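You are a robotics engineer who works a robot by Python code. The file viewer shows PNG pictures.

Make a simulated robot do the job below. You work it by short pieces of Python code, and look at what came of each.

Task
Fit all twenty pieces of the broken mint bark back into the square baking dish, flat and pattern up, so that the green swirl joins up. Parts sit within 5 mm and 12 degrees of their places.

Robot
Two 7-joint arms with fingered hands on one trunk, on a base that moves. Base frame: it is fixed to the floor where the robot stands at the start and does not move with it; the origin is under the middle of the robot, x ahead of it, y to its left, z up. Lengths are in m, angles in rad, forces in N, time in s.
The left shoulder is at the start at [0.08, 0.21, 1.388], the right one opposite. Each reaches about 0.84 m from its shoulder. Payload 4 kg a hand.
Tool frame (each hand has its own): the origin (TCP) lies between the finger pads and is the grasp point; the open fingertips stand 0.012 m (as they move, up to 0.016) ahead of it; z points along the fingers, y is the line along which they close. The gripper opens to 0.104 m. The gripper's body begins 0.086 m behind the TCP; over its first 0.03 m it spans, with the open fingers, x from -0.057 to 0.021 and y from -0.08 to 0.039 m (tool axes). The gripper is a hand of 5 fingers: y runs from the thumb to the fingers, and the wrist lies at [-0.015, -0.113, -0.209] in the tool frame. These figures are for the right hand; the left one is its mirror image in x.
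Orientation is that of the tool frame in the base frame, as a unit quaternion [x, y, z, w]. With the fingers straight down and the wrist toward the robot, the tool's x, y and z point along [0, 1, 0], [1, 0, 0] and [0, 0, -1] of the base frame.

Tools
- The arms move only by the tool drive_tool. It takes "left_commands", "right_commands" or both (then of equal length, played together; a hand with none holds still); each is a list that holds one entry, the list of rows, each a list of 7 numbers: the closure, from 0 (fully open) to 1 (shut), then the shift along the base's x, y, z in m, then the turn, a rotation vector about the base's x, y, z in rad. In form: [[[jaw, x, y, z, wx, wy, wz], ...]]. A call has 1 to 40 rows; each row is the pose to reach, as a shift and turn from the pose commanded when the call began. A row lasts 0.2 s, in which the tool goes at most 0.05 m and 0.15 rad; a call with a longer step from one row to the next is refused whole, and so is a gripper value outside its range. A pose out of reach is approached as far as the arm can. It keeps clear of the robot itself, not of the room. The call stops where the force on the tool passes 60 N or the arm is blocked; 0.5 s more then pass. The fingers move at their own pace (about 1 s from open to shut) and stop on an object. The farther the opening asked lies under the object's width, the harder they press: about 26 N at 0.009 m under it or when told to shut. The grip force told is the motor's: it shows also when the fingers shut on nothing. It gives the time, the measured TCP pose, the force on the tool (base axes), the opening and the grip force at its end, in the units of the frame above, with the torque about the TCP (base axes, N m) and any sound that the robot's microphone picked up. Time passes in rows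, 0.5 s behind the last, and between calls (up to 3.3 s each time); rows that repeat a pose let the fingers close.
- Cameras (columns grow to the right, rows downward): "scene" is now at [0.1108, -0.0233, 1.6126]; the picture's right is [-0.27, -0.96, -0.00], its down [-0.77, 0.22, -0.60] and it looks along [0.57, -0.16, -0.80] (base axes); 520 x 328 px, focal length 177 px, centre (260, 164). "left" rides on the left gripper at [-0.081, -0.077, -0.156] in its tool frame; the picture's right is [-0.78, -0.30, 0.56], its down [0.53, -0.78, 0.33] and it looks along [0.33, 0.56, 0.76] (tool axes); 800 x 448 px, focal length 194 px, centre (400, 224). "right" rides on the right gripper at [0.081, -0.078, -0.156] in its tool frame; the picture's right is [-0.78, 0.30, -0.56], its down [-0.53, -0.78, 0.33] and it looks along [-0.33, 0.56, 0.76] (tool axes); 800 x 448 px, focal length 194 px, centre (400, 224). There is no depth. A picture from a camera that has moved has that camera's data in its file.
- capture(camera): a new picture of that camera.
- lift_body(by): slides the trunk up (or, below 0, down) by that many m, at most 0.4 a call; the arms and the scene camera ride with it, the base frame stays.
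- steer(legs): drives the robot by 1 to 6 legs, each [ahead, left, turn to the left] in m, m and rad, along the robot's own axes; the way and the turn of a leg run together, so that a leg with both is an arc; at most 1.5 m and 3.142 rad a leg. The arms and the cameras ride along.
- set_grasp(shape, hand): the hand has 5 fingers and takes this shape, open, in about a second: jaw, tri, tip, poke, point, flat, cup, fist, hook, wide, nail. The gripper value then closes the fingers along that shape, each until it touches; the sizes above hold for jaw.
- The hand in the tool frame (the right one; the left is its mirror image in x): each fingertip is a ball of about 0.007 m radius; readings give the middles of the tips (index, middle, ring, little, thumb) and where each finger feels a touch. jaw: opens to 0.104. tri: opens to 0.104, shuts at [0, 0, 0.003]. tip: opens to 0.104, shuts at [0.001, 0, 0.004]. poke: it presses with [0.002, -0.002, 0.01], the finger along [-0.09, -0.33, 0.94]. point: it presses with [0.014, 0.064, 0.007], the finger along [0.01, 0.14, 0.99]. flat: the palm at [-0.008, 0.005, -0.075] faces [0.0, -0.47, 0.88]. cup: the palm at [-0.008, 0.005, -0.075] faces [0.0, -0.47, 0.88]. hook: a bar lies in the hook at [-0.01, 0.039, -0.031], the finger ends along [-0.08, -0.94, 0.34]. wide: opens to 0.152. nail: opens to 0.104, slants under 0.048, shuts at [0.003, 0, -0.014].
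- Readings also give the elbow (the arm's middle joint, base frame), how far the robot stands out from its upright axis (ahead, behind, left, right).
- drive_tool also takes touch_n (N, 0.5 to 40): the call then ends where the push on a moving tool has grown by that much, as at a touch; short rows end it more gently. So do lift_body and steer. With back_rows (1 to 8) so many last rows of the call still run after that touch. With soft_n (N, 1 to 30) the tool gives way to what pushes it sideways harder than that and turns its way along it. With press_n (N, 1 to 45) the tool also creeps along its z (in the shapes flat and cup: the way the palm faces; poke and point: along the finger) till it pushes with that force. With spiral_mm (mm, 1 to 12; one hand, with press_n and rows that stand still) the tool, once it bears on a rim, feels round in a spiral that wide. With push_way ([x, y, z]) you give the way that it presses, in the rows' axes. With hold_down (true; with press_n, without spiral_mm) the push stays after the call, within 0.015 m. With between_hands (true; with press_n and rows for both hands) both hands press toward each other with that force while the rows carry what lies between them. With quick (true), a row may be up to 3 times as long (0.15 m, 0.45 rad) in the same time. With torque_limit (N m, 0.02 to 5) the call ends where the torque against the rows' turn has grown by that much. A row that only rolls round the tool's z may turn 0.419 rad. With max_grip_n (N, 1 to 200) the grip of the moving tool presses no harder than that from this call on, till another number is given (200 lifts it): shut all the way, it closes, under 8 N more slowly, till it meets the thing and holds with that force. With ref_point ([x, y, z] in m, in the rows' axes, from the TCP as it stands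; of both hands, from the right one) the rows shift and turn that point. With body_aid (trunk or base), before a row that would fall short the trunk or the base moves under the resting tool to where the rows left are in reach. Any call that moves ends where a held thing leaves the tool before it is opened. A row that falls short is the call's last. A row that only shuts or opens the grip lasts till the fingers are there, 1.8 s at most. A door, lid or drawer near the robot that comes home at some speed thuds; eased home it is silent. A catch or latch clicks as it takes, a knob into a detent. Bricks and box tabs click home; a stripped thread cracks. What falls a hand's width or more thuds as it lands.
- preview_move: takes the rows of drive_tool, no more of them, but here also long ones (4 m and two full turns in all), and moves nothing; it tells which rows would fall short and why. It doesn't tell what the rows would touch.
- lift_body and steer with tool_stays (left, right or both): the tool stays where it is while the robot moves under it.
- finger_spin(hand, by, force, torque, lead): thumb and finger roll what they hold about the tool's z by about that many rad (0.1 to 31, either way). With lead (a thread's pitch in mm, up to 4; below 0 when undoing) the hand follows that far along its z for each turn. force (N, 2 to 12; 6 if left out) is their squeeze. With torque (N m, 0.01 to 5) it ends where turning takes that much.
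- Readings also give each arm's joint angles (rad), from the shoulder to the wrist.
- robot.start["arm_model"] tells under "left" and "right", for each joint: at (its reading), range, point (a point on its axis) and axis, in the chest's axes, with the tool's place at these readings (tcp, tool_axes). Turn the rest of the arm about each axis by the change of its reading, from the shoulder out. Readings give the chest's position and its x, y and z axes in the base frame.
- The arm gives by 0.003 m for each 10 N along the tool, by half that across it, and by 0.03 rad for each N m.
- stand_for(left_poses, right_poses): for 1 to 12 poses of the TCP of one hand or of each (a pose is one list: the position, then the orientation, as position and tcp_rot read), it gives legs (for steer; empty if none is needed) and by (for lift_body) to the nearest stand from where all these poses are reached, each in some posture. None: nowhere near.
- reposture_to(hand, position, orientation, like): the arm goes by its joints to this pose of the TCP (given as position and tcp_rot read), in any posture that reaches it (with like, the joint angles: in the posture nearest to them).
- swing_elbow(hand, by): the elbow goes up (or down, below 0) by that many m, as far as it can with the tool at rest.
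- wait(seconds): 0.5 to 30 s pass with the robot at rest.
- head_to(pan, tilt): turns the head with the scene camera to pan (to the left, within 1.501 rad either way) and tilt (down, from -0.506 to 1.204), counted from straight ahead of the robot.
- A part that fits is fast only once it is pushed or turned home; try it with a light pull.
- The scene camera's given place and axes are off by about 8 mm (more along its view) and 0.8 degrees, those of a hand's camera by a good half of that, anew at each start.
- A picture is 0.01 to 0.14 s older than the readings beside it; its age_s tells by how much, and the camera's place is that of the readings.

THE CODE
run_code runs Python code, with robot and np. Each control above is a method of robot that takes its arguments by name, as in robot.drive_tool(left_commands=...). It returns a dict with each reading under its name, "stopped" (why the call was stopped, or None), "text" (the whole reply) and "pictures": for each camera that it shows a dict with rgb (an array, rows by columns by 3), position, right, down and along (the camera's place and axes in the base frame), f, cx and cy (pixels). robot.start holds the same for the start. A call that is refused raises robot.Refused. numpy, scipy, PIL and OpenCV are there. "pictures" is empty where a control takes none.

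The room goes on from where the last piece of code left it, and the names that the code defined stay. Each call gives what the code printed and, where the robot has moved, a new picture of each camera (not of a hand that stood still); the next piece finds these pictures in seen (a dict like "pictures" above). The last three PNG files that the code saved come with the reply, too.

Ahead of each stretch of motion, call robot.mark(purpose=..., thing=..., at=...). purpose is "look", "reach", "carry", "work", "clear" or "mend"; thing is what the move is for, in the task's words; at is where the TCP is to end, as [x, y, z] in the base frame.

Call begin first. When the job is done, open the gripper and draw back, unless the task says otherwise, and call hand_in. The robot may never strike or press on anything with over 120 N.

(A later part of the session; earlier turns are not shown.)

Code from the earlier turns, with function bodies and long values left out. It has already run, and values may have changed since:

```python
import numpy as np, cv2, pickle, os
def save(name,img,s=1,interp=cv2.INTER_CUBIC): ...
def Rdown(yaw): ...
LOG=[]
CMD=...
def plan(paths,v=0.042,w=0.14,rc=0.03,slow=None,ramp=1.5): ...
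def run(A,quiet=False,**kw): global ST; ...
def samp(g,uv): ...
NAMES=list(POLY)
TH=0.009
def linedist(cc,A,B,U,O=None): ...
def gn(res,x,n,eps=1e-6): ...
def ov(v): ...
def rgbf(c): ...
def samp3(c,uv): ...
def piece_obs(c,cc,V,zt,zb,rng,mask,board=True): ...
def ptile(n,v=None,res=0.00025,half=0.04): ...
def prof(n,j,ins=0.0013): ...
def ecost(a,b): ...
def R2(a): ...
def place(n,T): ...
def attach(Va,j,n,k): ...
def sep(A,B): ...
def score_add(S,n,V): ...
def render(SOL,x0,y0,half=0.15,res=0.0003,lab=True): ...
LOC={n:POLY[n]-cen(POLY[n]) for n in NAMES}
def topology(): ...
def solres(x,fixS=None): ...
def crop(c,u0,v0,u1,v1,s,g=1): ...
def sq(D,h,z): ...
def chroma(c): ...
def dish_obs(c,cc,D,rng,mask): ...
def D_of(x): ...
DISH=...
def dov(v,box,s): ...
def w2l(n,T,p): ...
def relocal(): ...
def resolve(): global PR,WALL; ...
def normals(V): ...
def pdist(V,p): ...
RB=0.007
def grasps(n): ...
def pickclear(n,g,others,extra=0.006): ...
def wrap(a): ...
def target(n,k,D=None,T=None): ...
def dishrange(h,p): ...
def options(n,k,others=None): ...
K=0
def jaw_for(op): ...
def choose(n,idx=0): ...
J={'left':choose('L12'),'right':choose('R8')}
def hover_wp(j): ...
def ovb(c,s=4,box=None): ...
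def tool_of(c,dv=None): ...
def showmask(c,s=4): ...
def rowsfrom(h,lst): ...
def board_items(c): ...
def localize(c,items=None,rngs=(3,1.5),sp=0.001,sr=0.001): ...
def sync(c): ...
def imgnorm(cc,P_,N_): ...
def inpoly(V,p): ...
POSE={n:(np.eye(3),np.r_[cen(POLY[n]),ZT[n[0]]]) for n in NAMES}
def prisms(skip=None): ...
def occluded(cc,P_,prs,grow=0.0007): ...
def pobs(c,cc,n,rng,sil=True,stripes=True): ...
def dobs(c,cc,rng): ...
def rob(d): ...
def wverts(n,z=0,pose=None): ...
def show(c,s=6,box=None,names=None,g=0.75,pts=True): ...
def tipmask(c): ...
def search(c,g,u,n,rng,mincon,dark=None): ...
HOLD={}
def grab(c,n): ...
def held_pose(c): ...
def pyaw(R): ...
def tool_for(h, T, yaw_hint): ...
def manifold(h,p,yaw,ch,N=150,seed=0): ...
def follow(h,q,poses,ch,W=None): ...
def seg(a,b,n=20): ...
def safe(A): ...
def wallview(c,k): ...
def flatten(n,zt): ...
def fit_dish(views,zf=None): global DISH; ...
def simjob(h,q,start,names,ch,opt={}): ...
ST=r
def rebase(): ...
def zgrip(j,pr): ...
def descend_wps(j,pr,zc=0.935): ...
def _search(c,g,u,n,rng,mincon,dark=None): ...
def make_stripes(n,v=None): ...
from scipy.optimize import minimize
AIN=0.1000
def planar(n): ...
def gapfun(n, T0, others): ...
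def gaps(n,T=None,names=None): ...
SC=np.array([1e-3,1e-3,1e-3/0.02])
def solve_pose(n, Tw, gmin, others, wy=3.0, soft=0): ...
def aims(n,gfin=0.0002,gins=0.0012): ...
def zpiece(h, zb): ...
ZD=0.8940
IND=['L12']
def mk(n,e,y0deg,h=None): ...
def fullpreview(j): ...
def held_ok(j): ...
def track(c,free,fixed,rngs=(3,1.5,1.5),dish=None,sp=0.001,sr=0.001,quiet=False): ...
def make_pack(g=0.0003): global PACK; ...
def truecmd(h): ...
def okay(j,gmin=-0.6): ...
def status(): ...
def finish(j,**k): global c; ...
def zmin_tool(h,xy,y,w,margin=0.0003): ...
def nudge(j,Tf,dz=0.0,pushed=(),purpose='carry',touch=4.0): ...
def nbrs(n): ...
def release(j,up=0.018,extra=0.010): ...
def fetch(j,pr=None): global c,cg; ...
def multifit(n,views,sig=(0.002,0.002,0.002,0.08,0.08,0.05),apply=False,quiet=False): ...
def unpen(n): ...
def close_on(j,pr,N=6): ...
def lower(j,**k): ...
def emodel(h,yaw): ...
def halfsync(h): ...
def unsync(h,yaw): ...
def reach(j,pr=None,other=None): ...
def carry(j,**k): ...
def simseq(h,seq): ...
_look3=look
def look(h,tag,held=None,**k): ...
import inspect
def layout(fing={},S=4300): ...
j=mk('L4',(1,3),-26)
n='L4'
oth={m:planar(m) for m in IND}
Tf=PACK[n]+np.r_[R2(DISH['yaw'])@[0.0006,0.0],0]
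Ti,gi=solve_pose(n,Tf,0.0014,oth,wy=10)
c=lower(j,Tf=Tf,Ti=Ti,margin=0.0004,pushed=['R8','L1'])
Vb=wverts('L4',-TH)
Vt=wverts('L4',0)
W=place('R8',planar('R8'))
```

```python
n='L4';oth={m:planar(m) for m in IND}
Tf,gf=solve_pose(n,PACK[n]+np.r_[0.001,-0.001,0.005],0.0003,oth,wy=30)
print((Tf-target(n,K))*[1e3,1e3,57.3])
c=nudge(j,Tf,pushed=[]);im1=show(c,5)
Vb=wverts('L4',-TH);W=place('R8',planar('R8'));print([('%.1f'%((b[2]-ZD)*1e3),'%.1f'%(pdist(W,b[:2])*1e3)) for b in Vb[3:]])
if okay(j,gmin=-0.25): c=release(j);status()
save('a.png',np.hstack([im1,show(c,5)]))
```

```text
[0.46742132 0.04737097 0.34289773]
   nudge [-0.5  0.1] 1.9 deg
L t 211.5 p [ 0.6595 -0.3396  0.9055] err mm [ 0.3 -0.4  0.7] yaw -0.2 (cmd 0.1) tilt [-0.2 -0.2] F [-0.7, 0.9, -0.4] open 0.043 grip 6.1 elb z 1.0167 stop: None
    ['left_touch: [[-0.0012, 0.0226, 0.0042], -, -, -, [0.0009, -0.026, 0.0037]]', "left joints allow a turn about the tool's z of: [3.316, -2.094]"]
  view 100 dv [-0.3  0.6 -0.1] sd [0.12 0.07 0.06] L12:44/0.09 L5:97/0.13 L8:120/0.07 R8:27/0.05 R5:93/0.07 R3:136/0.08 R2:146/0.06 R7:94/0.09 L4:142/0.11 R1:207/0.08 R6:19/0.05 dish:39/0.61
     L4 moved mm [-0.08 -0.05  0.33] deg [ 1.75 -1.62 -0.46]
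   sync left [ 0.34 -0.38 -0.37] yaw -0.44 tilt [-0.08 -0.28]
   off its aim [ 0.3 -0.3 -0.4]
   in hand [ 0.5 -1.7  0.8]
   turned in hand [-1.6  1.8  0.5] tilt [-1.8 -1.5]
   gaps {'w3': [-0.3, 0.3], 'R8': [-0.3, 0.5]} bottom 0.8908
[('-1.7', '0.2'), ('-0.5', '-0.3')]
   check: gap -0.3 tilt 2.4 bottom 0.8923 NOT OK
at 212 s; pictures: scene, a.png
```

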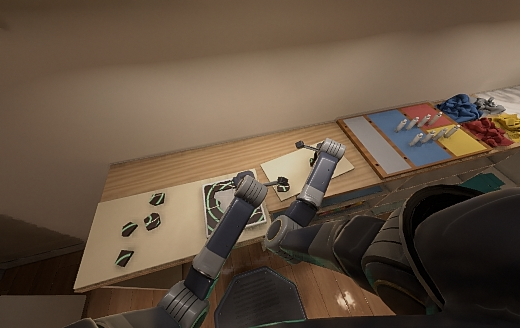

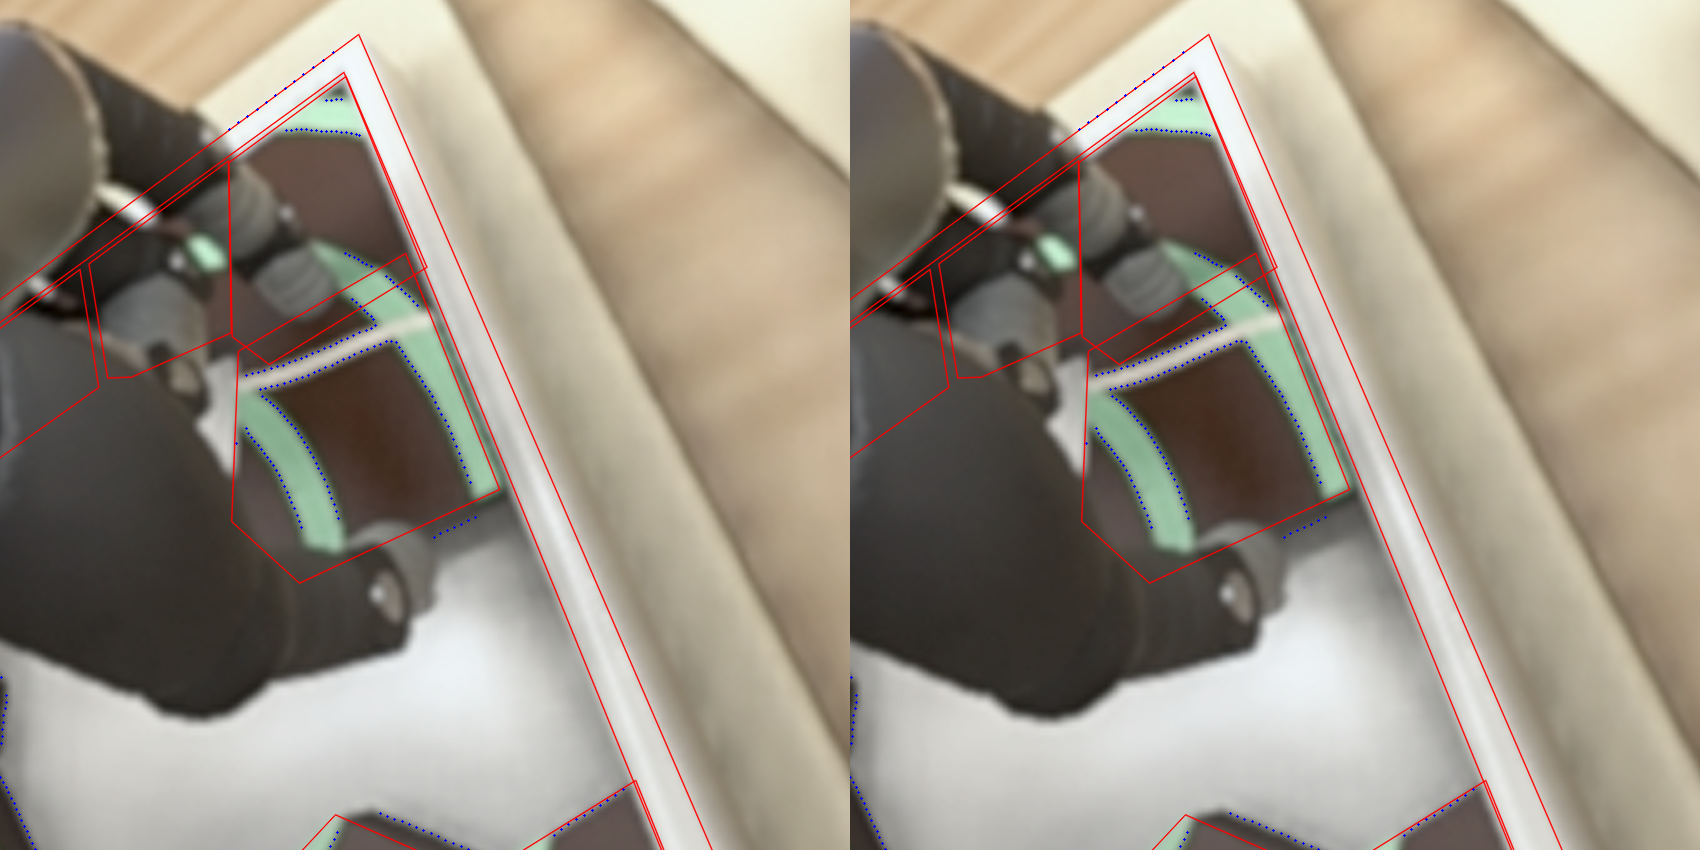

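```python
def release2(j,d=(0,0),up=0.018,extra=0.010):
    h,n=j['h'],j['n'];p=CMD[h]['p']+np.r_[d,0];y=CMD[h]['yaw'];jw=jaw_for(j['g']['w']+extra)
    robot.mark(purpose='clear',thing='piece of mint bark (%s)'%n,at=[float(p[0]),float(p[1]),float(p[2]+up)])
    r=run({h:np.array([[*p,y,1],[*p,y,jw],[p[0],p[1],p[2]+up*0.35,y,jw],[p[0],p[1],p[2]+up,y,jw]])})
    flatten(n,ZD);IND.append(n);HOLD.pop(h,None)
    c=look(h,'set '+n,free=[n],rngs=(3,2,1.5),near=nbrs(n));print('   gaps',gaps(n))
    return c
c=release2(j,(-0.0003,0.0002));status();multifit('L4',[len(LOG)-1]);print(aims('L3',0.0001,0.0025)[2:])
save('a.png',show(c,5))
```

```text
L t 213.5 p [ 0.6585 -0.3396  0.9233] err mm [-0.7 -0.2  0.8] yaw -0.2 (cmd -0.3) tilt [-0.1 -0.2] F [-0.2, -0.1, -0.5] open 0.059 grip 0.0 elb z 1.0227 stop: None
    ["left joints allow a turn about the tool's z of: [3.665, -2.269]"]
  view 101 dv [-0.3  0.7 -0.1] sd [0.13 0.08 0.06] L4:169/0.09 L12:70/0.06 L5:100/0.11 L8:120/0.06 R8:60/0.08 R5:93/0.07 R3:148/0.06 R2:147/0.06 R7:90/0.08 L1:13/0.03 R1:204/0.09 R6:41/0.04 dish:70/0.56
     L4 moved mm [ 0.48  0.65 -0.  ] deg [-0.   -0.    0.47]
   sync left [-1.15 -0.11  0.02] yaw 0.25 tilt [-0.08 -0.17]
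   off its aim [-0.9 -0.5 -0.6]
   gaps {'w3': [0.5, 0.7], 'R8': [-0.3, -0.0]}
   in dish: L9(-0.6,0.4,0) L12(-0.5,-0.1,-0) L11(1.3,0.8,-0) L5(1.3,-0.5,1) L8(0.6,0.1,2) L2(-0.2,0.1,1) R8(-0.2,-0.1,0) R5(0.4,0.1,-1) R3(-0.4,1.7,-0) R2(-0.5,2.5,-0) R7(1.4,-1.1,1) R4(-0.3,0.6,1) L1(-0.3,-1.4,0) L4(1.3,0.3,-0)
   L4  off [1.5 0.6] -0.4 deg top -0.7 tilt [-1.   0.4] sd z 0.40 tilt 0.6 [(101, 169, 0.07)]
(np.float64(0.6547904908668211), np.float64(0.1))
at 214 s; pictures: scene, left, a.png
```

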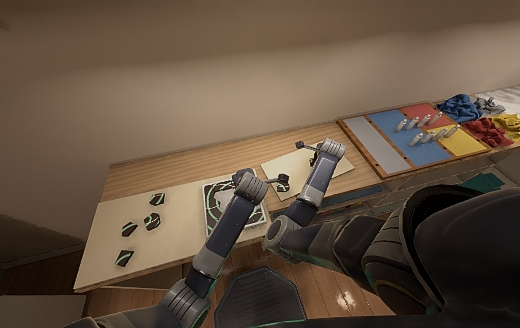

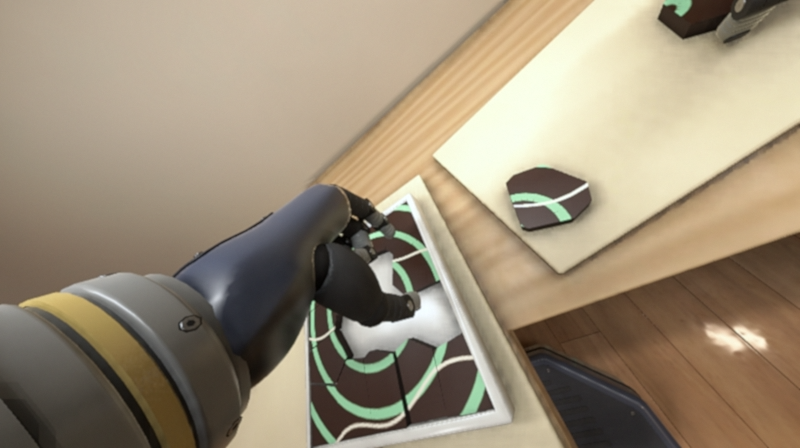

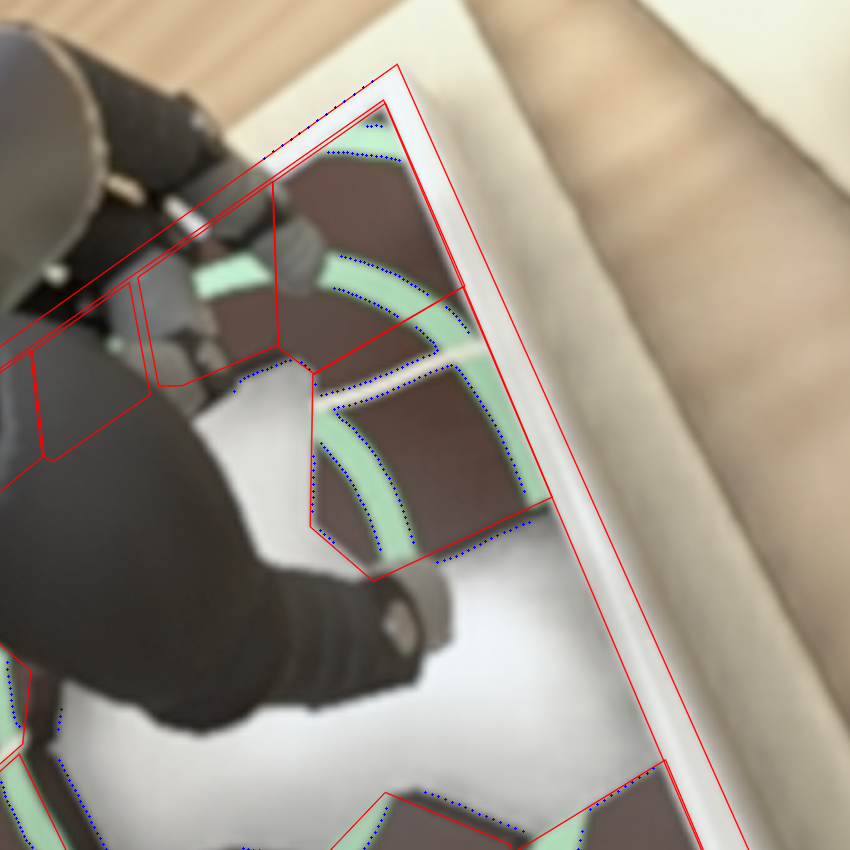

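```python
print(ST['left_fingertips'],ST['left_opening'],CMD['left'])
print(gaps('R7'),gaps('R5'),gaps('R2'))
keep=dict(POSE)
for d in [(0,0),(-1.5,0.3),(-1.5,1.0),(-1.5,2.0)]:
    POSE['R7']=(keep['R7'][0],keep['R7'][1]+np.r_[np.array(d)*1e-3,0]);a=aims('L3',0.0001,0.003);print(d,round(a[2],2),gaps('L3',a[0]))
POSE.update(keep)
V=place('R7',planar('R7'));print(V.round(4),planar('R7'))
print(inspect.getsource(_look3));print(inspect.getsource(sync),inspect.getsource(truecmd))
```

```text
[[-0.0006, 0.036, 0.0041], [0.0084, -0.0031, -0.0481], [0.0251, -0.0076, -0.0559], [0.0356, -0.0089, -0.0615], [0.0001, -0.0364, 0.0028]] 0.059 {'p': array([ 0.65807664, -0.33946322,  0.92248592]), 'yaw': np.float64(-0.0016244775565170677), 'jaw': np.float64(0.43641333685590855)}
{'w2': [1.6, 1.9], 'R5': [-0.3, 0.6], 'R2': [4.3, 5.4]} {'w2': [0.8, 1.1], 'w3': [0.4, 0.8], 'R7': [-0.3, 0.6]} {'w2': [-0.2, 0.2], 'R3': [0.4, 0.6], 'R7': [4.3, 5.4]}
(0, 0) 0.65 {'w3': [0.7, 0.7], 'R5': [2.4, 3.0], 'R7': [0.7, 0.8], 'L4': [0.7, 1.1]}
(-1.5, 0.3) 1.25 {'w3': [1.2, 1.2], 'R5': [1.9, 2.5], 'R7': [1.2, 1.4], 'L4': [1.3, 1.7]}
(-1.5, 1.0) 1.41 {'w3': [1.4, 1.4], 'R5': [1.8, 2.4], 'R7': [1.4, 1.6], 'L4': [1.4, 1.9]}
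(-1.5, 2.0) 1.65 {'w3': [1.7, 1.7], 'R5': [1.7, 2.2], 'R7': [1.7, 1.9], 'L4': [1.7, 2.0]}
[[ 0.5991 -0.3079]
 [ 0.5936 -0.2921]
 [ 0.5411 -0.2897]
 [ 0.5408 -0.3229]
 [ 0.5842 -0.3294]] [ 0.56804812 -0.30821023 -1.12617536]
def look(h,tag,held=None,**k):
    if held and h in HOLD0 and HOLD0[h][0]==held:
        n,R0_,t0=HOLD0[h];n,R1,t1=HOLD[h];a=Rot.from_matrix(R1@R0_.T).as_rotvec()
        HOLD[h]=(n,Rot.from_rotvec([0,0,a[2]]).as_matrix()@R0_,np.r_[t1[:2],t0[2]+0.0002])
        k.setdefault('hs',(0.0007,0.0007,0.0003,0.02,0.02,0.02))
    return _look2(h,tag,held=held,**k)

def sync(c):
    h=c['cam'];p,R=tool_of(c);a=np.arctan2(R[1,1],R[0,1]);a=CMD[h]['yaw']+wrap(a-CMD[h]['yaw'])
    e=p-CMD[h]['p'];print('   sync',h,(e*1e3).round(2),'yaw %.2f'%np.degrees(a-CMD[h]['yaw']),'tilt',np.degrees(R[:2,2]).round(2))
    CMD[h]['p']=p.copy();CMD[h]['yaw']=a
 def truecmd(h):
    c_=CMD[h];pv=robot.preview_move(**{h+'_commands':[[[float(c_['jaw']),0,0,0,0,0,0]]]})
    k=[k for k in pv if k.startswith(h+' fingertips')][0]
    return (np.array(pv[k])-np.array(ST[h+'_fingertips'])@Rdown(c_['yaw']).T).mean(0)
at 214 s; pictures: none, as the robot has not moved
```

```python
h='left';yw=np.radians(10);jw=CMD[h]['jaw'];th=np.array(ST['left_fingertips'][4]);off=(Rdown(yw)@th)[:2]
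V=place('R7',planar('R7'));e=(V[4]-V[0])/np.linalg.norm(V[4]-V[0]);nn=np.array([-e[1],e[0]]);nn*=np.sign(nn[0])
cc=V[0]+e*0.004+nn*RB;s0=cc+nn*0.003-off;zp=0.8942
print(cc,s0,nn)
A=plan({h:[[*s0,0.918,yw,jw],[*s0,zp,yw,jw]]},rc=0.012,slow=(zp,0.006));safe(A)
robot.mark(purpose='reach',thing='piece of mint bark (R7), to slide it to the wall',at=[*map(float,s0),zp])
r=run(A,touch_n=3);c=look(h,'thumb at R7')
p,R=tool_of(c);tb=p+R@np.array(ST['left_fingertips'][4]);print('thumb',tb.round(4),'gap to R7 %.1f'%((pdist(V,tb[:2])-RB)*1e3),'from plan',((tb[:2]-cc)*1e3).round(1))
save('a.png',show(c,5))
```

```text
[ 0.60253463 -0.31518132] [ 0.64086613 -0.31066584] [ 0.82237653 -0.56894362]
L t 216.1 p [ 0.6423 -0.3096  0.8951] err mm [1.4 1.1 0.9] yaw 10.1 (cmd 10.0) tilt [-0.5 -0.2] F [0.8, 0.8, -0.2] open 0.059 grip 0.0 elb z 1.0155 stop: None
    ["left joints allow a turn about the tool's z of: [4.014, -2.269]"]
  view 102 dv [-0.8  0.8  1.1] sd [0.12 0.1  0.06] L12:70/0.05 L8:53/0.05 R8:81/0.10 R5:95/0.13 R3:140/0.06 R2:117/0.05 R7:76/0.12 L1:49/0.09 L4:180/0.15 R1:211/0.11 dish:113/0.47
   sync left [ 0.62  0.28 -0.  ] yaw 0.26 tilt [-0.31 -0.09]
   off its aim [ 0.1 -0.  -0.2]
thumb [ 0.6056 -0.3168  0.8916] gap to R7 3.5 from plan [ 3.1 -1.6]
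at 216 s; pictures: scene, left, a.png
```

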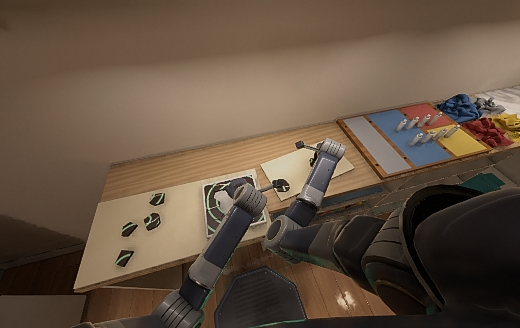

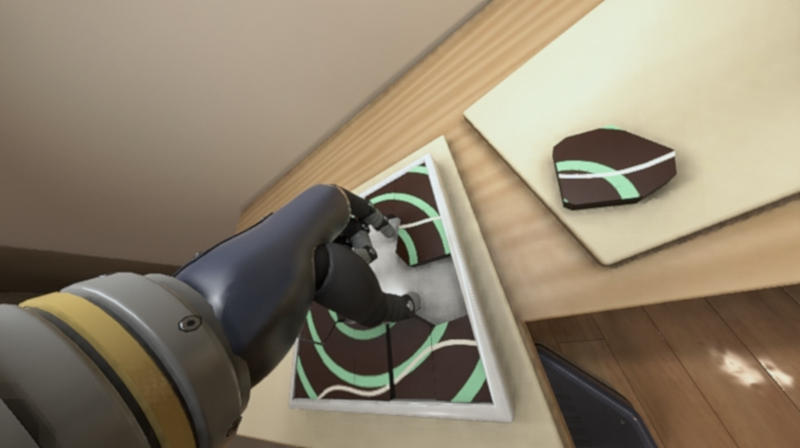

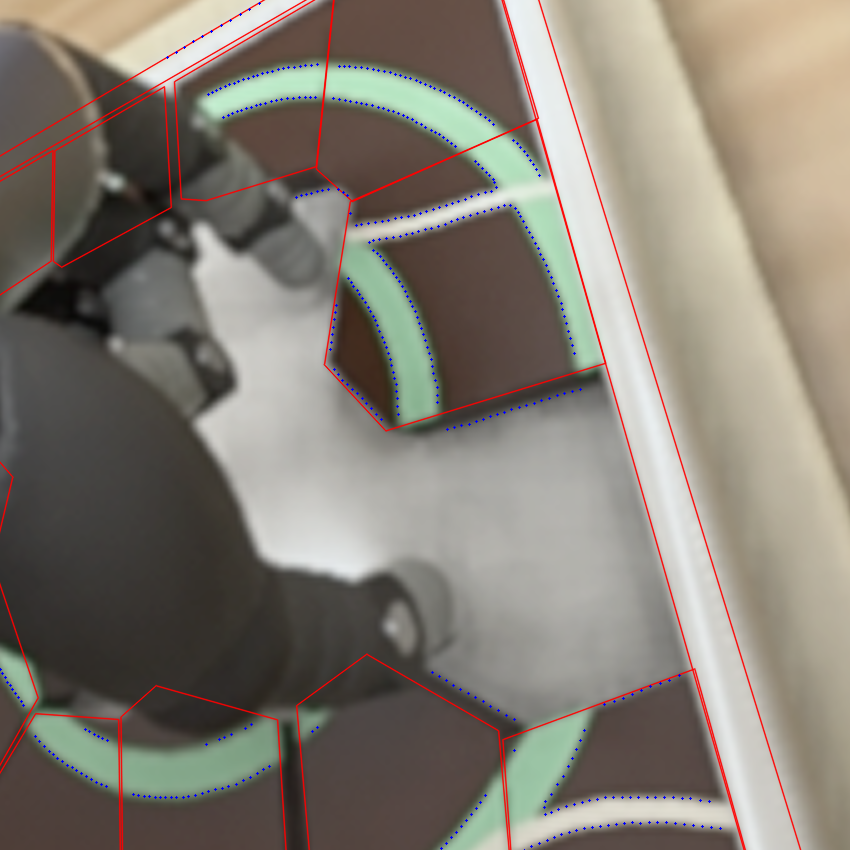

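```python
p=CMD[h]['p'].copy();y=CMD[h]['yaw'];d=np.array([-0.0054,0.0027,0])
A={h:np.array([[*(p+d*t),y,jw] for t in (0.4,0.7,0.9,1)])};safe(A)
robot.mark(purpose='work',thing='piece of mint bark (R7), slid to the wall',at=[*map(float,p+d)])
r=run(A,touch_n=2.5);c=look(h,'pushed R7',free=['R7'],rngs=(3,2,1.5));print(gaps('R7'));status();print(aims('L3',0.0001,0.003)[2:])
p,R=tool_of(c);tb=p+R@np.array(ST['left_fingertips'][4]);print('thumb',tb.round(4),'gap to R7 %.1f'%((pdist(place('R7',planar('R7')),tb[:2])-RB)*1e3))
save('a.png',show(c,5))
```

```text
L t 217.4 p [ 0.6374 -0.3079  0.8958] err mm [ 1.3 -0.2  1.6] yaw 10.3 (cmd 10.3) tilt [-0.4 -0.3] F [0.8, -0.5, 0.2] open 0.0582 grip 0.1 elb z 1.0131 stop: None
    ['left_touch: [-, -, -, -, [0.0045, -0.0433, 0.0037]]', "left joints allow a turn about the tool's z of: [4.014, -2.269]"]
  view 103 dv [-0.7 -0.1 -0.5] sd [0.12 0.11 0.06] R7:73/0.17 L12:70/0.04 L8:40/0.03 R8:80/0.09 R5:97/0.14 R3:131/0.04 R2:101/0.06 L1:61/0.08 L4:179/0.12 R1:211/0.11 dish:114/0.43
     R7 moved mm [-1.56  1.36  0.  ] deg [-0.   -0.    0.58]
   sync left [ 1.07 -0.37  0.31] yaw 0.04 tilt [-0.27 -0.13]
   off its aim [ 1.  -0.7  0.2]
{'w2': [-0.1, 0.6], 'R5': [0.5, 1.9], 'R2': [2.9, 4.4]}
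   in dish: L9(-0.6,0.4,0) L12(-0.4,-0.0,-0) L11(1.3,0.8,-0) L5(1.3,-0.5,1) L8(0.6,0.1,2) L2(-0.2,0.1,1) R8(-0.1,-0.1,0) R5(0.4,0.1,-1) R3(-0.3,1.7,-0) R2(-0.4,2.5,-0) R7(-0.1,0.2,1) R4(-0.3,0.6,1) L1(-0.2,-1.4,0) L4(1.3,0.3,-0)
(np.float64(1.4677228711914978), np.float64(0.1))
thumb [ 0.6024 -0.3154  0.8924] gap to R7 2.1
at 217 s; pictures: scene, left, a.png
```

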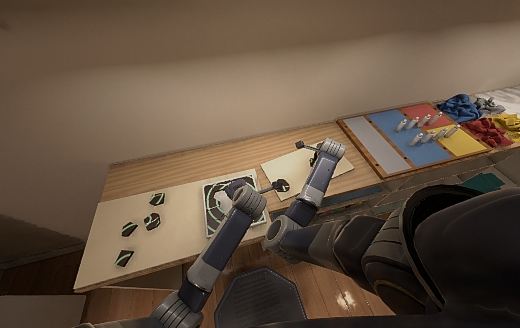

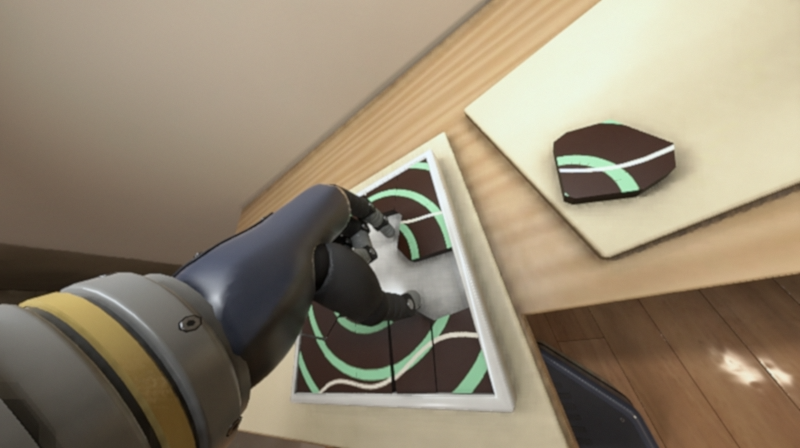

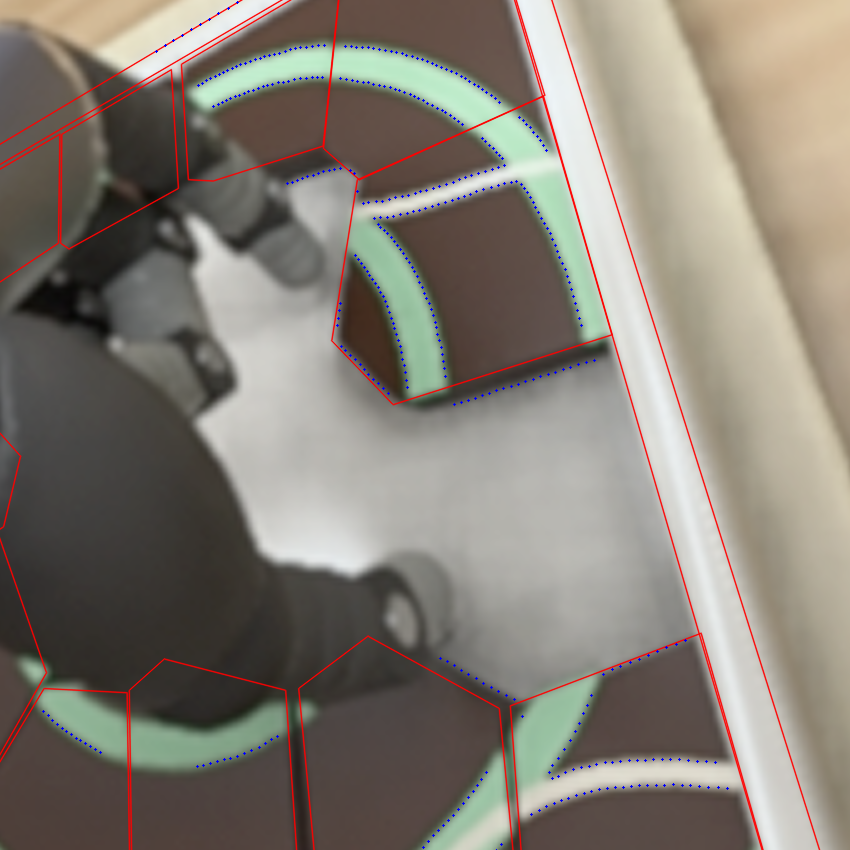

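```python
def reach_from(j,pre,pr):
    h=j['h'];J[h]=j;p0=CMD[h]['p'].copy();unsync(h,j['y0']);sh=CMD[h]['p']-p0;zg=zgrip(j,pr)-0.0004
    pre=[[*(np.array(w[:3])+sh),*w[3:]] for w in pre]
    A=plan({h:pre+[[*j['xy'],0.93,j['y0'],j['jaw']],[*j['xy'],zg,j['y0'],j['jaw']]]},rc=0.015,slow=(zg,0.006));safe(A)
    print(A[h][:6].round(4))
    robot.mark(purpose='reach',thing='piece of mint bark (%s)'%j['n'],at=[*map(float,A[h][-1,:3])])
    r=run(A);assert not r['stopped'];return r
j=mk('L3',(1,3),0);h='left';p=CMD[h]['p'].copy();y=CMD[h]['yaw'];pr=0.0037
reach_from(j,[[p[0]+0.003,p[1]-0.001,p[2]+0.003,y,jw],[p[0]+0.004,p[1]-0.001,0.93,y,jw]],pr)
cg=close_on(j,pr);im0=show(cg,5);c=cg
if held_ok(j): c=carry(j);held_ok(j)
save('a.png',np.hstack([im0,show(c,5)]));status();print(gaps('L3'),aims('L3',0.0001,0.003)[2:])
```

```text
[[ 0.6387 -0.3084  0.8972  0.1798  0.4364]
 [ 0.6399 -0.3087  0.9125  0.1798  0.4364]
 [ 0.6456 -0.2916  0.9298  0.1709  0.4364]
 [ 0.6554 -0.2594  0.9299  0.1542  0.4363]
 [ 0.6651 -0.2272  0.9299  0.1375  0.4362]
 [ 0.6748 -0.195   0.9299  0.1208  0.4361]]
L t 221.0 p [0.7385 0.0216 0.8879] err mm [-1.4  1.7  1. ] yaw 0.5 (cmd 0.5) tilt [ 0.1 -0.2] F [1.1, 0.3, -0.9] open 0.0592 grip 0.0 elb z 1.015 stop: None
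    ["left joints allow a turn about the tool's z of: [2.793, -3.142]"]
   sync left [-0.79  1.38  0.96] yaw -0.12 tilt [-0.04 -0.16]
   off grasp mm [ 0.8 -1.4 -0.6]
L t 222.6 p [0.7399 0.0186 0.8876] err mm [ 0.  -1.3  0.3] yaw 0.5 (cmd 0.4) tilt [ 0.1 -0.2] F [-0.5, -1.0, -0.4] open 0.0402 grip 6.2 elb z 1.0161 stop: None
    ['left_touch: [[0.0003, 0.0218, 0.0039], -, -, -, [0.0, -0.0246, 0.003]]', "left joints allow a turn about the tool's z of: [2.793, -3.142]"]
   tips [0.0004, 0.0269, 0.0031] [-0.0001, -0.0302, 0.0027]
  view 105 dv [ 0.8 -0.2  0.4] sd [0.13 0.1  0.03] L3:161/0.07 L6:125/0.16 L7:202/0.10 L9:19/0.17 L11:51/0.18 L2:40/0.20
     L3 moved mm [-0.43  0.23 -0.  ] deg [ 0.    0.   -0.06]
   sync left [ 0.58 -0.98 -0.75] yaw 0.06 tilt [-0.06 -0.04]
   in hand [ 1.9 -0.7  0.7]
   protrusion 2.9
   hold: opening-width -6.5 OK
L t 226.1 p [ 0.6096 -0.3382  0.9122] err mm [-0.4  0.7  0.7] yaw 3.6 (cmd 3.8) tilt [-0.2 -0.3] F [0.3, 0.4, -0.6] open 0.0402 grip 5.6 elb z 1.0159 stop: None
    ['left_touch: [[-0.0001, 0.0221, 0.004], -, -, -, [0.0, -0.0238, 0.0022]]', "left joints allow a turn about the tool's z of: [4.189, -0.524]"]
   elbow [0.331, -0.099, 1.0159] [-1.031, 0.271, 0.063, 1.604, -0.555, -1.511, 0.958]
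  view 106 dv [ 0.4 -0.2 -0.5] sd [0.14 0.09 0.09] L12:70/0.06 L8:30/0.04 R8:78/0.10 R5:81/0.06 R3:118/0.05 R2:87/0.12 R7:55/0.10 L1:11/0.07 L4:74/0.11 L3:113/0.12 R1:207/0.08 R6:10/0.10 dish:36/0.39
     L3 moved mm [ 0.05 -0.08  0.13] deg [-1.01  0.43 -0.06]
   sync left [-0.39  0.8   1.25] yaw -0.21 tilt [-0.22 -0.13]
   off its aim [-0.6  0.8  0.9]
   in hand [ 1.7 -0.6  0.8]
   turned in hand [ 0.5 -1.   0.1] tilt [0.6 1.1]
   hold: opening-width -6.5 OK
   in dish: L9(-0.6,0.4,0) L12(-0.4,0.0,-0) L11(1.3,0.8,-0) L5(1.3,-0.5,1) L8(0.6,0.1,2) L2(-0.2,0.1,1) R8(-0.1,-0.1,0) R5(0.4,0.1,-0) R3(-0.4,1.7,-0) R2(-0.5,2.4,-0) R7(0.1,0.3,1) R4(-0.3,0.6,1) L1(-0.2,-1.3,0) L4(1.2,0.4,-0)
{'w3': [1.8, 2.0], 'R5': [1.1, 1.5], 'R7': [0.5, 1.0], 'L4': [2.4, 2.6]} (np.float64(1.4289115953941862), np.float64(0.09999999246641929))
at 226 s; pictures: scene, left, a.png
```

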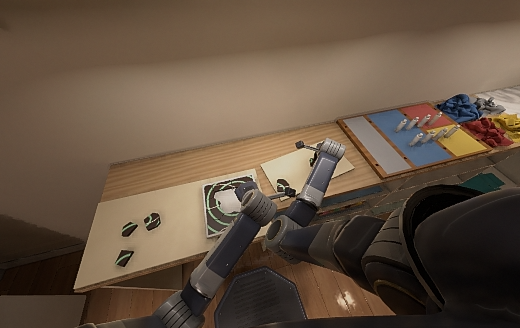

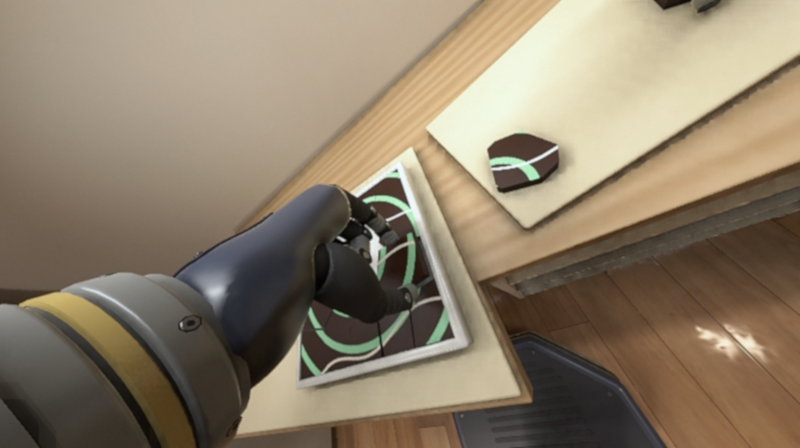

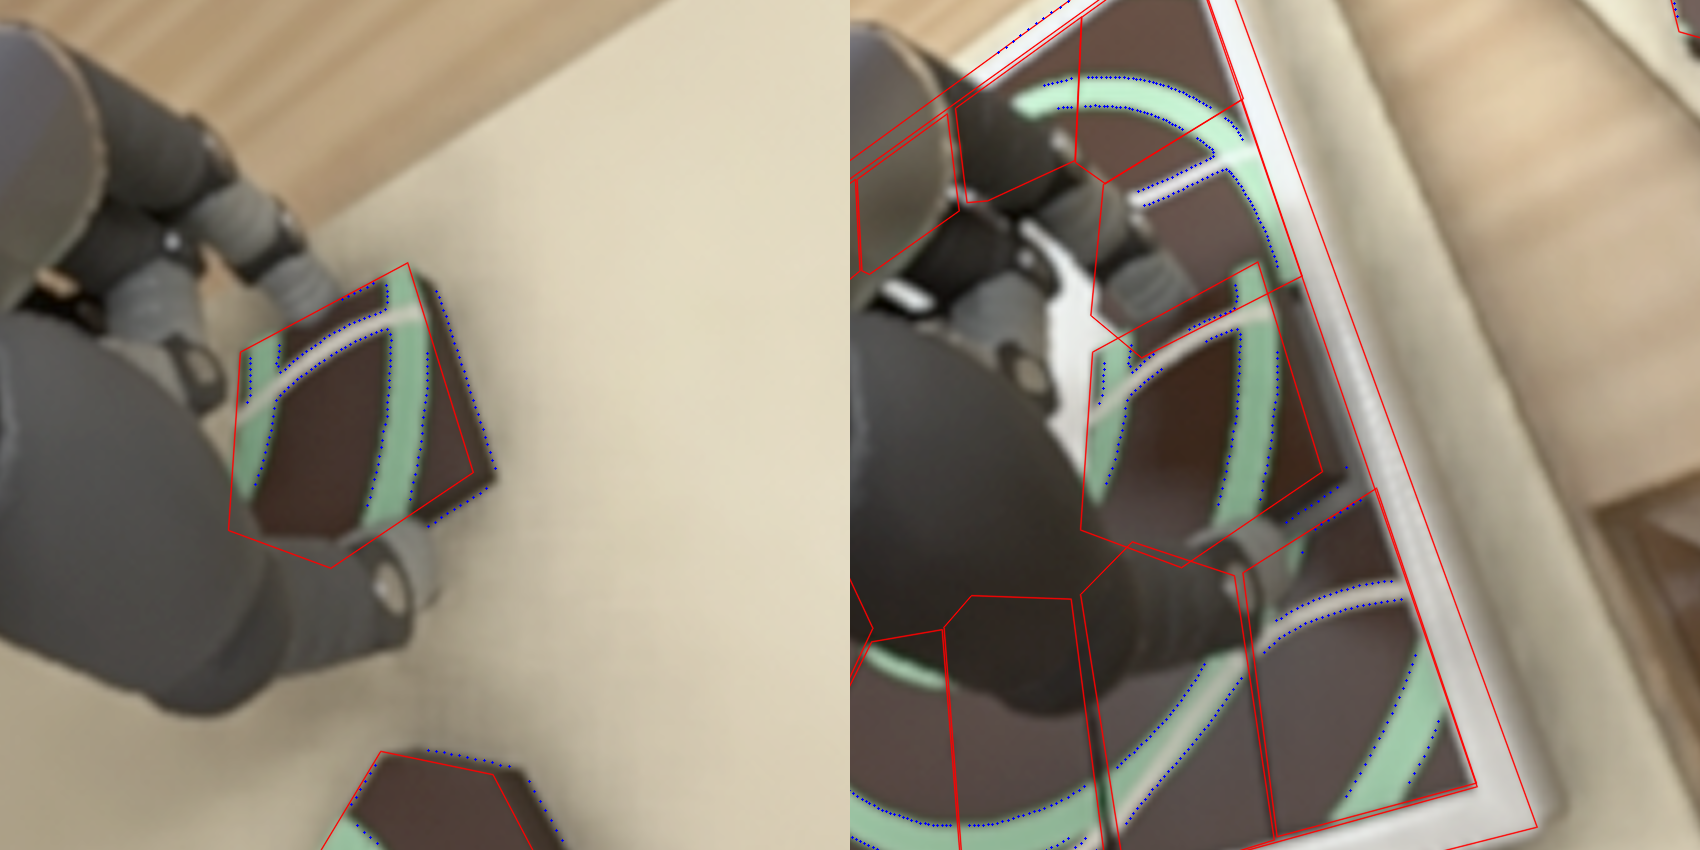

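```python
done=finish(j,gfin=0.0003,gins=0.0015,margin=0.0003,pushed=[]);multifit('L3',[len(LOG)-1])
```

```text
clear in 1.43 fin 0.30 correction [ 0.5 -0.1] 0.3 deg slide [-0.9 -1.1] z 0.9048 depth under tops 1.9
L t 227.6 p [ 0.6088 -0.338   0.9051] err mm [-0.8  1.6  0.3] yaw 4.1 (cmd 3.7) tilt [-0.2 -0.1] F [-0.6, 0.3, 0.9] open 0.0402 grip 6.1 elb z 1.0134 stop: None
    ['left_touch: [[-0.0002, 0.0208, 0.0037], -, -, -, [0.0002, -0.0241, 0.0034]]', "left joints allow a turn about the tool's z of: [4.189, -0.349]"]
  view 107 dv [-1.   0.5  0.8] sd [0.14 0.14 0.1 ] L12:70/0.05 L8:10/0.01 R8:77/0.10 R5:58/0.06 R3:119/0.05 R2:88/0.11 R7:53/0.11 L1:4/0.01 L4:73/0.13 L3:104/0.11 R1:208/0.10 dish:34/0.31
     L3 moved mm [0.12 0.08 0.01] deg [-0.81  0.6   0.14]
   sync left [ 0.18  0.27 -0.48] yaw 0.35 tilt [-0.26 -0.1 ]
   off its aim [-0.1  0.5  0.5]
   in hand [ 1.8 -0.5  1. ]
   turned in hand [ 0.7 -0.8 -0.1] tilt [0.8 0.9]
   gaps {'w3': [0.6, 0.8], 'R5': [1.0, 1.7], 'R7': [1.4, 1.7], 'L4': [1.9, 2.5]} bottom 0.8913
   check: gap 0.6 tilt 1.2 bottom 0.8920 OK
L t 229.5 p [ 0.6094 -0.3399  0.9221] err mm [-0.3 -0.6 -0.2] yaw 4.1 (cmd 4.1) tilt [-0.2 -0.3] F [1.0, 0.9, 0.4] open 0.0594 grip 0.0 elb z 1.0151 stop: None
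    ["left joints allow a turn about the tool's z of: [4.189, -2.443]"]
  view 108 dv [-0.1  1.  -0.1] sd [0.15 0.09 0.1 ] L3:125/0.06 L12:70/0.05 L8:41/0.05 R8:77/0.07 R5:66/0.05 R3:118/0.05 R2:87/0.12 R7:36/0.07 L1:12/0.04 L4:108/0.12 R1:209/0.07 R6:28/0.04 dish:37/0.28
     L3 moved mm [-0.16 -0.31 -0.  ] deg [-0.    0.   -0.81]
   sync left [-0.62 -0.06 -0.78] yaw -0.02 tilt [-0.2  -0.15]
   off its aim [-0.4 -0.  -0.6]
   gaps {'w3': [0.2, 0.5], 'R5': [0.9, 1.2], 'R7': [1.4, 2.1], 'L4': [2.4, 2.6]}
   in dish: L9(-0.6,0.4,0) L12(-0.4,0.1,-0) L11(1.3,0.8,-0) L5(1.3,-0.5,1) L8(0.6,0.2,2) L2(-0.2,0.1,1) R8(-0.1,-0.1,0) R5(0.4,0.2,-0) R3(-0.4,1.7,-0) R2(-0.5,2.4,-0) R7(0.1,0.5,1) R4(-0.3,0.6,1) L1(-0.2,-1.3,0) L4(1.3,0.4,0) L3(0.1,-0.1,-0)
   L3  off [ 0.3 -0. ] 0.1 deg top -0.2 tilt [ 0.4 -0.1] sd z 1.45 tilt 1.0 [(108, 125, 0.05)]
at 229 s; pictures: scene, left, a.png
```

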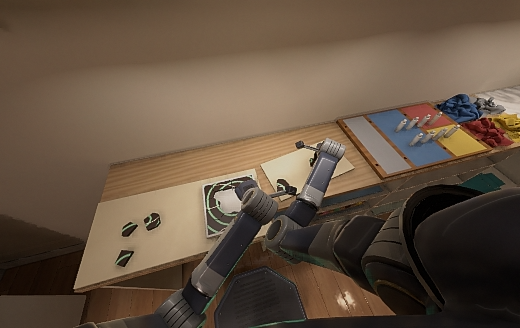

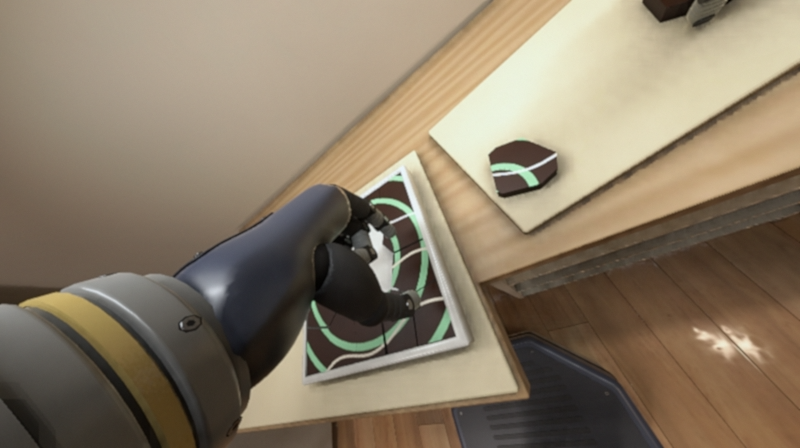

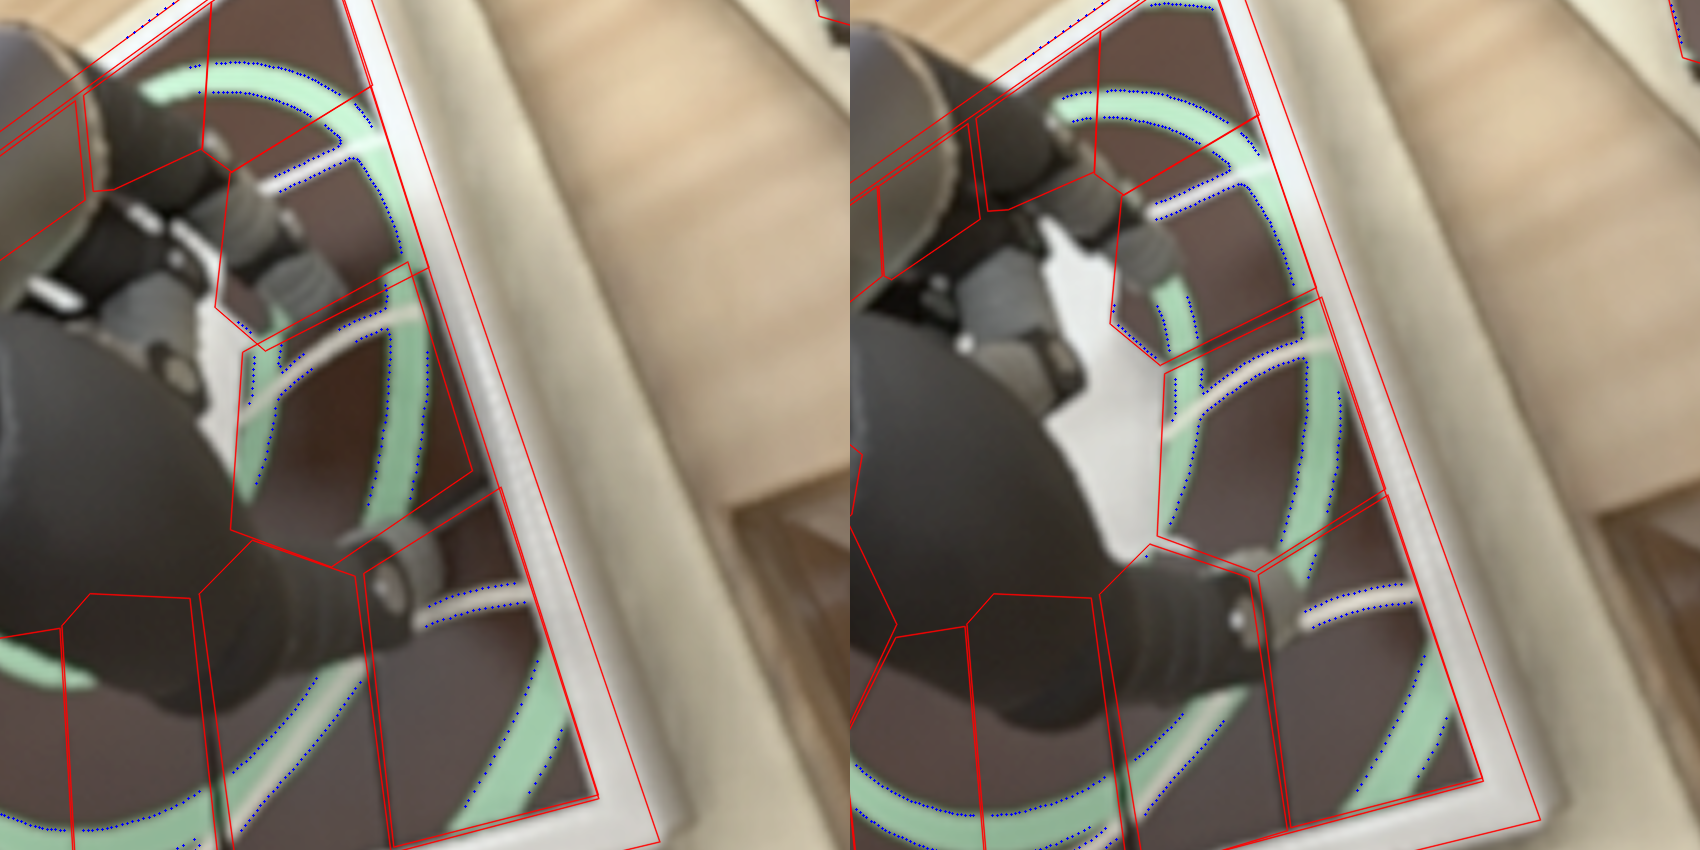

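```python
import itertools
REST=['L6','R6','R1','L7','L10']
def pairfun(n,m):
    V0=place(n,target(n,K));W=place(m,target(m,K))
    if sep(V0,W)>0.005:return None
    Nw,_=normals(W);sw=((V0@Nw.T)-(W*Nw).sum(1)).min(0);Nv,_=normals(V0);sv=((W@Nv.T)-(V0*Nv).sum(1)).min(0)
    if sw.max()>=sv.max():
        a=sw.argmax();ii=np.where((V0-W[a])@Nw[a]<0.008)[0];nl=normals(LOC[m])[0][a]
        return lambda Tn,Tm:(place(n,Tn)[ii]-place(m,Tm)[a])@(R2(Tm[2])@nl)*1e3
    a=sv.argmax();ii=np.where((W-V0[a])@Nv[a]<0.008)[0];nl=normals(LOC[n])[0][a]
    return lambda Tn,Tm:(place(m,Tm)[ii]-place(n,Tn)[a])@(R2(Tn[2])@nl)*1e3
PF={(n,m):pairfun(n,m) for n in REST for m in NAMES if m!=n};PF={k:v for k,v in PF.items() if v is not None}
print({n:[m for (a,m) in PF if a==n] for n in REST})
def optorder(order,gf=0.4,cap=2.2):
    k=len(order);T0={n:target(n,K) for n in order};fixed={m:planar(m) for m in IND if m not in order}
    def poses(x): return {n:T0[n]+x[3*i:3*i+3]*SC for i,n in enumerate(order)},{n:T0[n]+x[3*k+3*i:3*k+3*i+3]*SC for i,n in enumerate(order)}
    def con(x):
        F,I=poses(x);out=[];have=dict(fixed)
        for i,n in enumerate(order):
            for m,Tm in have.items():
                if (n,m) in PF: out+=[PF[n,m](F[n],Tm)-gf,PF[n,m](I[n],Tm)-x[6*k+i]]
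            have[n]=F[n];out.append([x[6*k+i]-x[-1]])
        return np.concatenate(out)
    w=np.tile([1,1,4],2*k)
    s=minimize(lambda x:-3*x[-1]-0.5*x[6*k:7*k].sum()+0.01*(w*x[:6*k]**2).sum(),np.zeros(7*k+1),bounds=[(-4,4)]*(6*k)+[(-3,cap)]*(k+1),constraints=[dict(type='ineq',fun=con)],method='SLSQP',options=dict(maxiter=60))
    F,I=poses(s.x);return F,I,s.x[6*k:7*k]
print(SC)
for order in [('R6','L6','R1','L7','L10'),('R6','L6','L7','R1','L10'),('R6','L7','R1','L6','L10'),('R6','L7','R1','L10','L6'),('R6','L6','L10','R1','L7'),('R6','L6','L10','L7','R1'),('R6','L6','R1','L10','L7'),('L6','R1','L7','L10','R6'),('L7','R1','L6','R6','L10')]:
    F,I,cl=optorder(order);print(order,cl.round(2),' '.join('%s(%.1f,%.1f,%.1f)'%(n,*((F[n]-target(n,K))*[1e3,1e3,57.3])) for n in order))
```

```text
{'L6': ['L2', 'L5', 'L10', 'L11', 'R1', 'R4'], 'R6': ['L1', 'L4', 'L7', 'L10', 'R1', 'R4', 'R8'], 'R1': ['L5', 'L6', 'L7', 'L8', 'L10', 'R2', 'R3', 'R6'], 'L7': ['L3', 'L4', 'R1', 'R2', 'R6', 'R7'], 'L10': ['L1', 'L6', 'R1', 'R4', 'R6']}
[0.001 0.001 0.05 ]
('R6', 'L6', 'R1', 'L7', 'L10') [1.82 0.18 0.39 0.76 0.76] R6(0.8,-0.4,0.2) L6(-1.0,-1.0,0.0) R1(-0.0,-1.1,-0.3) L7(-0.0,-0.2,-0.2) L10(-0.0,-0.2,-0.1)
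('R6', 'L6', 'L7', 'R1', 'L10') [1.83 0.18 1.81 0.39 0.76] R6(0.8,-0.4,0.2) L6(-1.0,-1.0,0.0) L7(-0.0,-0.2,-0.2) R1(-0.0,-1.1,-0.3) L10(-0.0,-0.2,-0.1)
('R6', 'L7', 'R1', 'L6', 'L10') [1.82 1.81 0.86 0.11 0.76] R6(0.8,-0.4,0.2) L7(-0.0,-0.2,-0.2) R1(-0.0,-1.1,-0.3) L6(-1.0,-1.0,0.0) L10(-0.0,-0.2,-0.1)
('R6', 'L7', 'R1', 'L10', 'L6') [1.82 1.81 0.86 1.03 0.11] R6(0.8,-0.4,0.2) L7(-0.0,-0.6,0.7) R1(-0.0,-1.1,-0.3) L10(0.1,-0.2,-0.1) L6(-1.0,-1.0,0.0)
('R6', 'L6', 'L10', 'R1', 'L7') [1.82 0.18 0.76 0.39 0.76] R6(0.8,-0.4,0.2) L6(-1.0,-1.0,0.0) L10(-0.0,-0.2,-0.1) R1(-0.0,-1.1,-0.3) L7(-0.0,-0.2,-0.2)
('R6', 'L6', 'L10', 'L7', 'R1') [1.83 0.18 0.76 1.81 0.39] R6(0.8,-0.4,0.2) L6(-1.0,-1.0,0.0) L10(-0.0,-0.2,-0.1) L7(-0.1,-0.2,-0.2) R1(-0.0,-1.1,-0.3)
('R6', 'L6', 'R1', 'L10', 'L7') [1.82 0.18 0.39 0.76 0.76] R6(0.8,-0.4,0.2) L6(-1.0,-1.0,0.0) R1(-0.0,-1.1,-0.3) L10(-0.0,-0.2,-0.1) L7(-0.0,-0.2,-0.2)
('L6', 'R1', 'L7', 'L10', 'R6') [0.18 0.39 0.76 1.26 0.21] L6(-1.0,-1.0,0.0) R1(-0.0,-1.1,-0.3) L7(-0.0,-0.2,-0.2) L10(-0.0,-0.2,-0.1) R6(0.8,-0.4,0.2)
('L7', 'R1', 'L6', 'R6', 'L10') [2.2  1.64 0.11 0.21 0.76] L7(0.2,-1.1,-0.2) R1(-0.0,-1.1,-0.3) L6(-1.0,-1.0,0.0) R6(0.8,-0.4,0.2) L10(-0.0,-0.2,-0.1)
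at 229 s; pictures: none, as the robot has not moved
```

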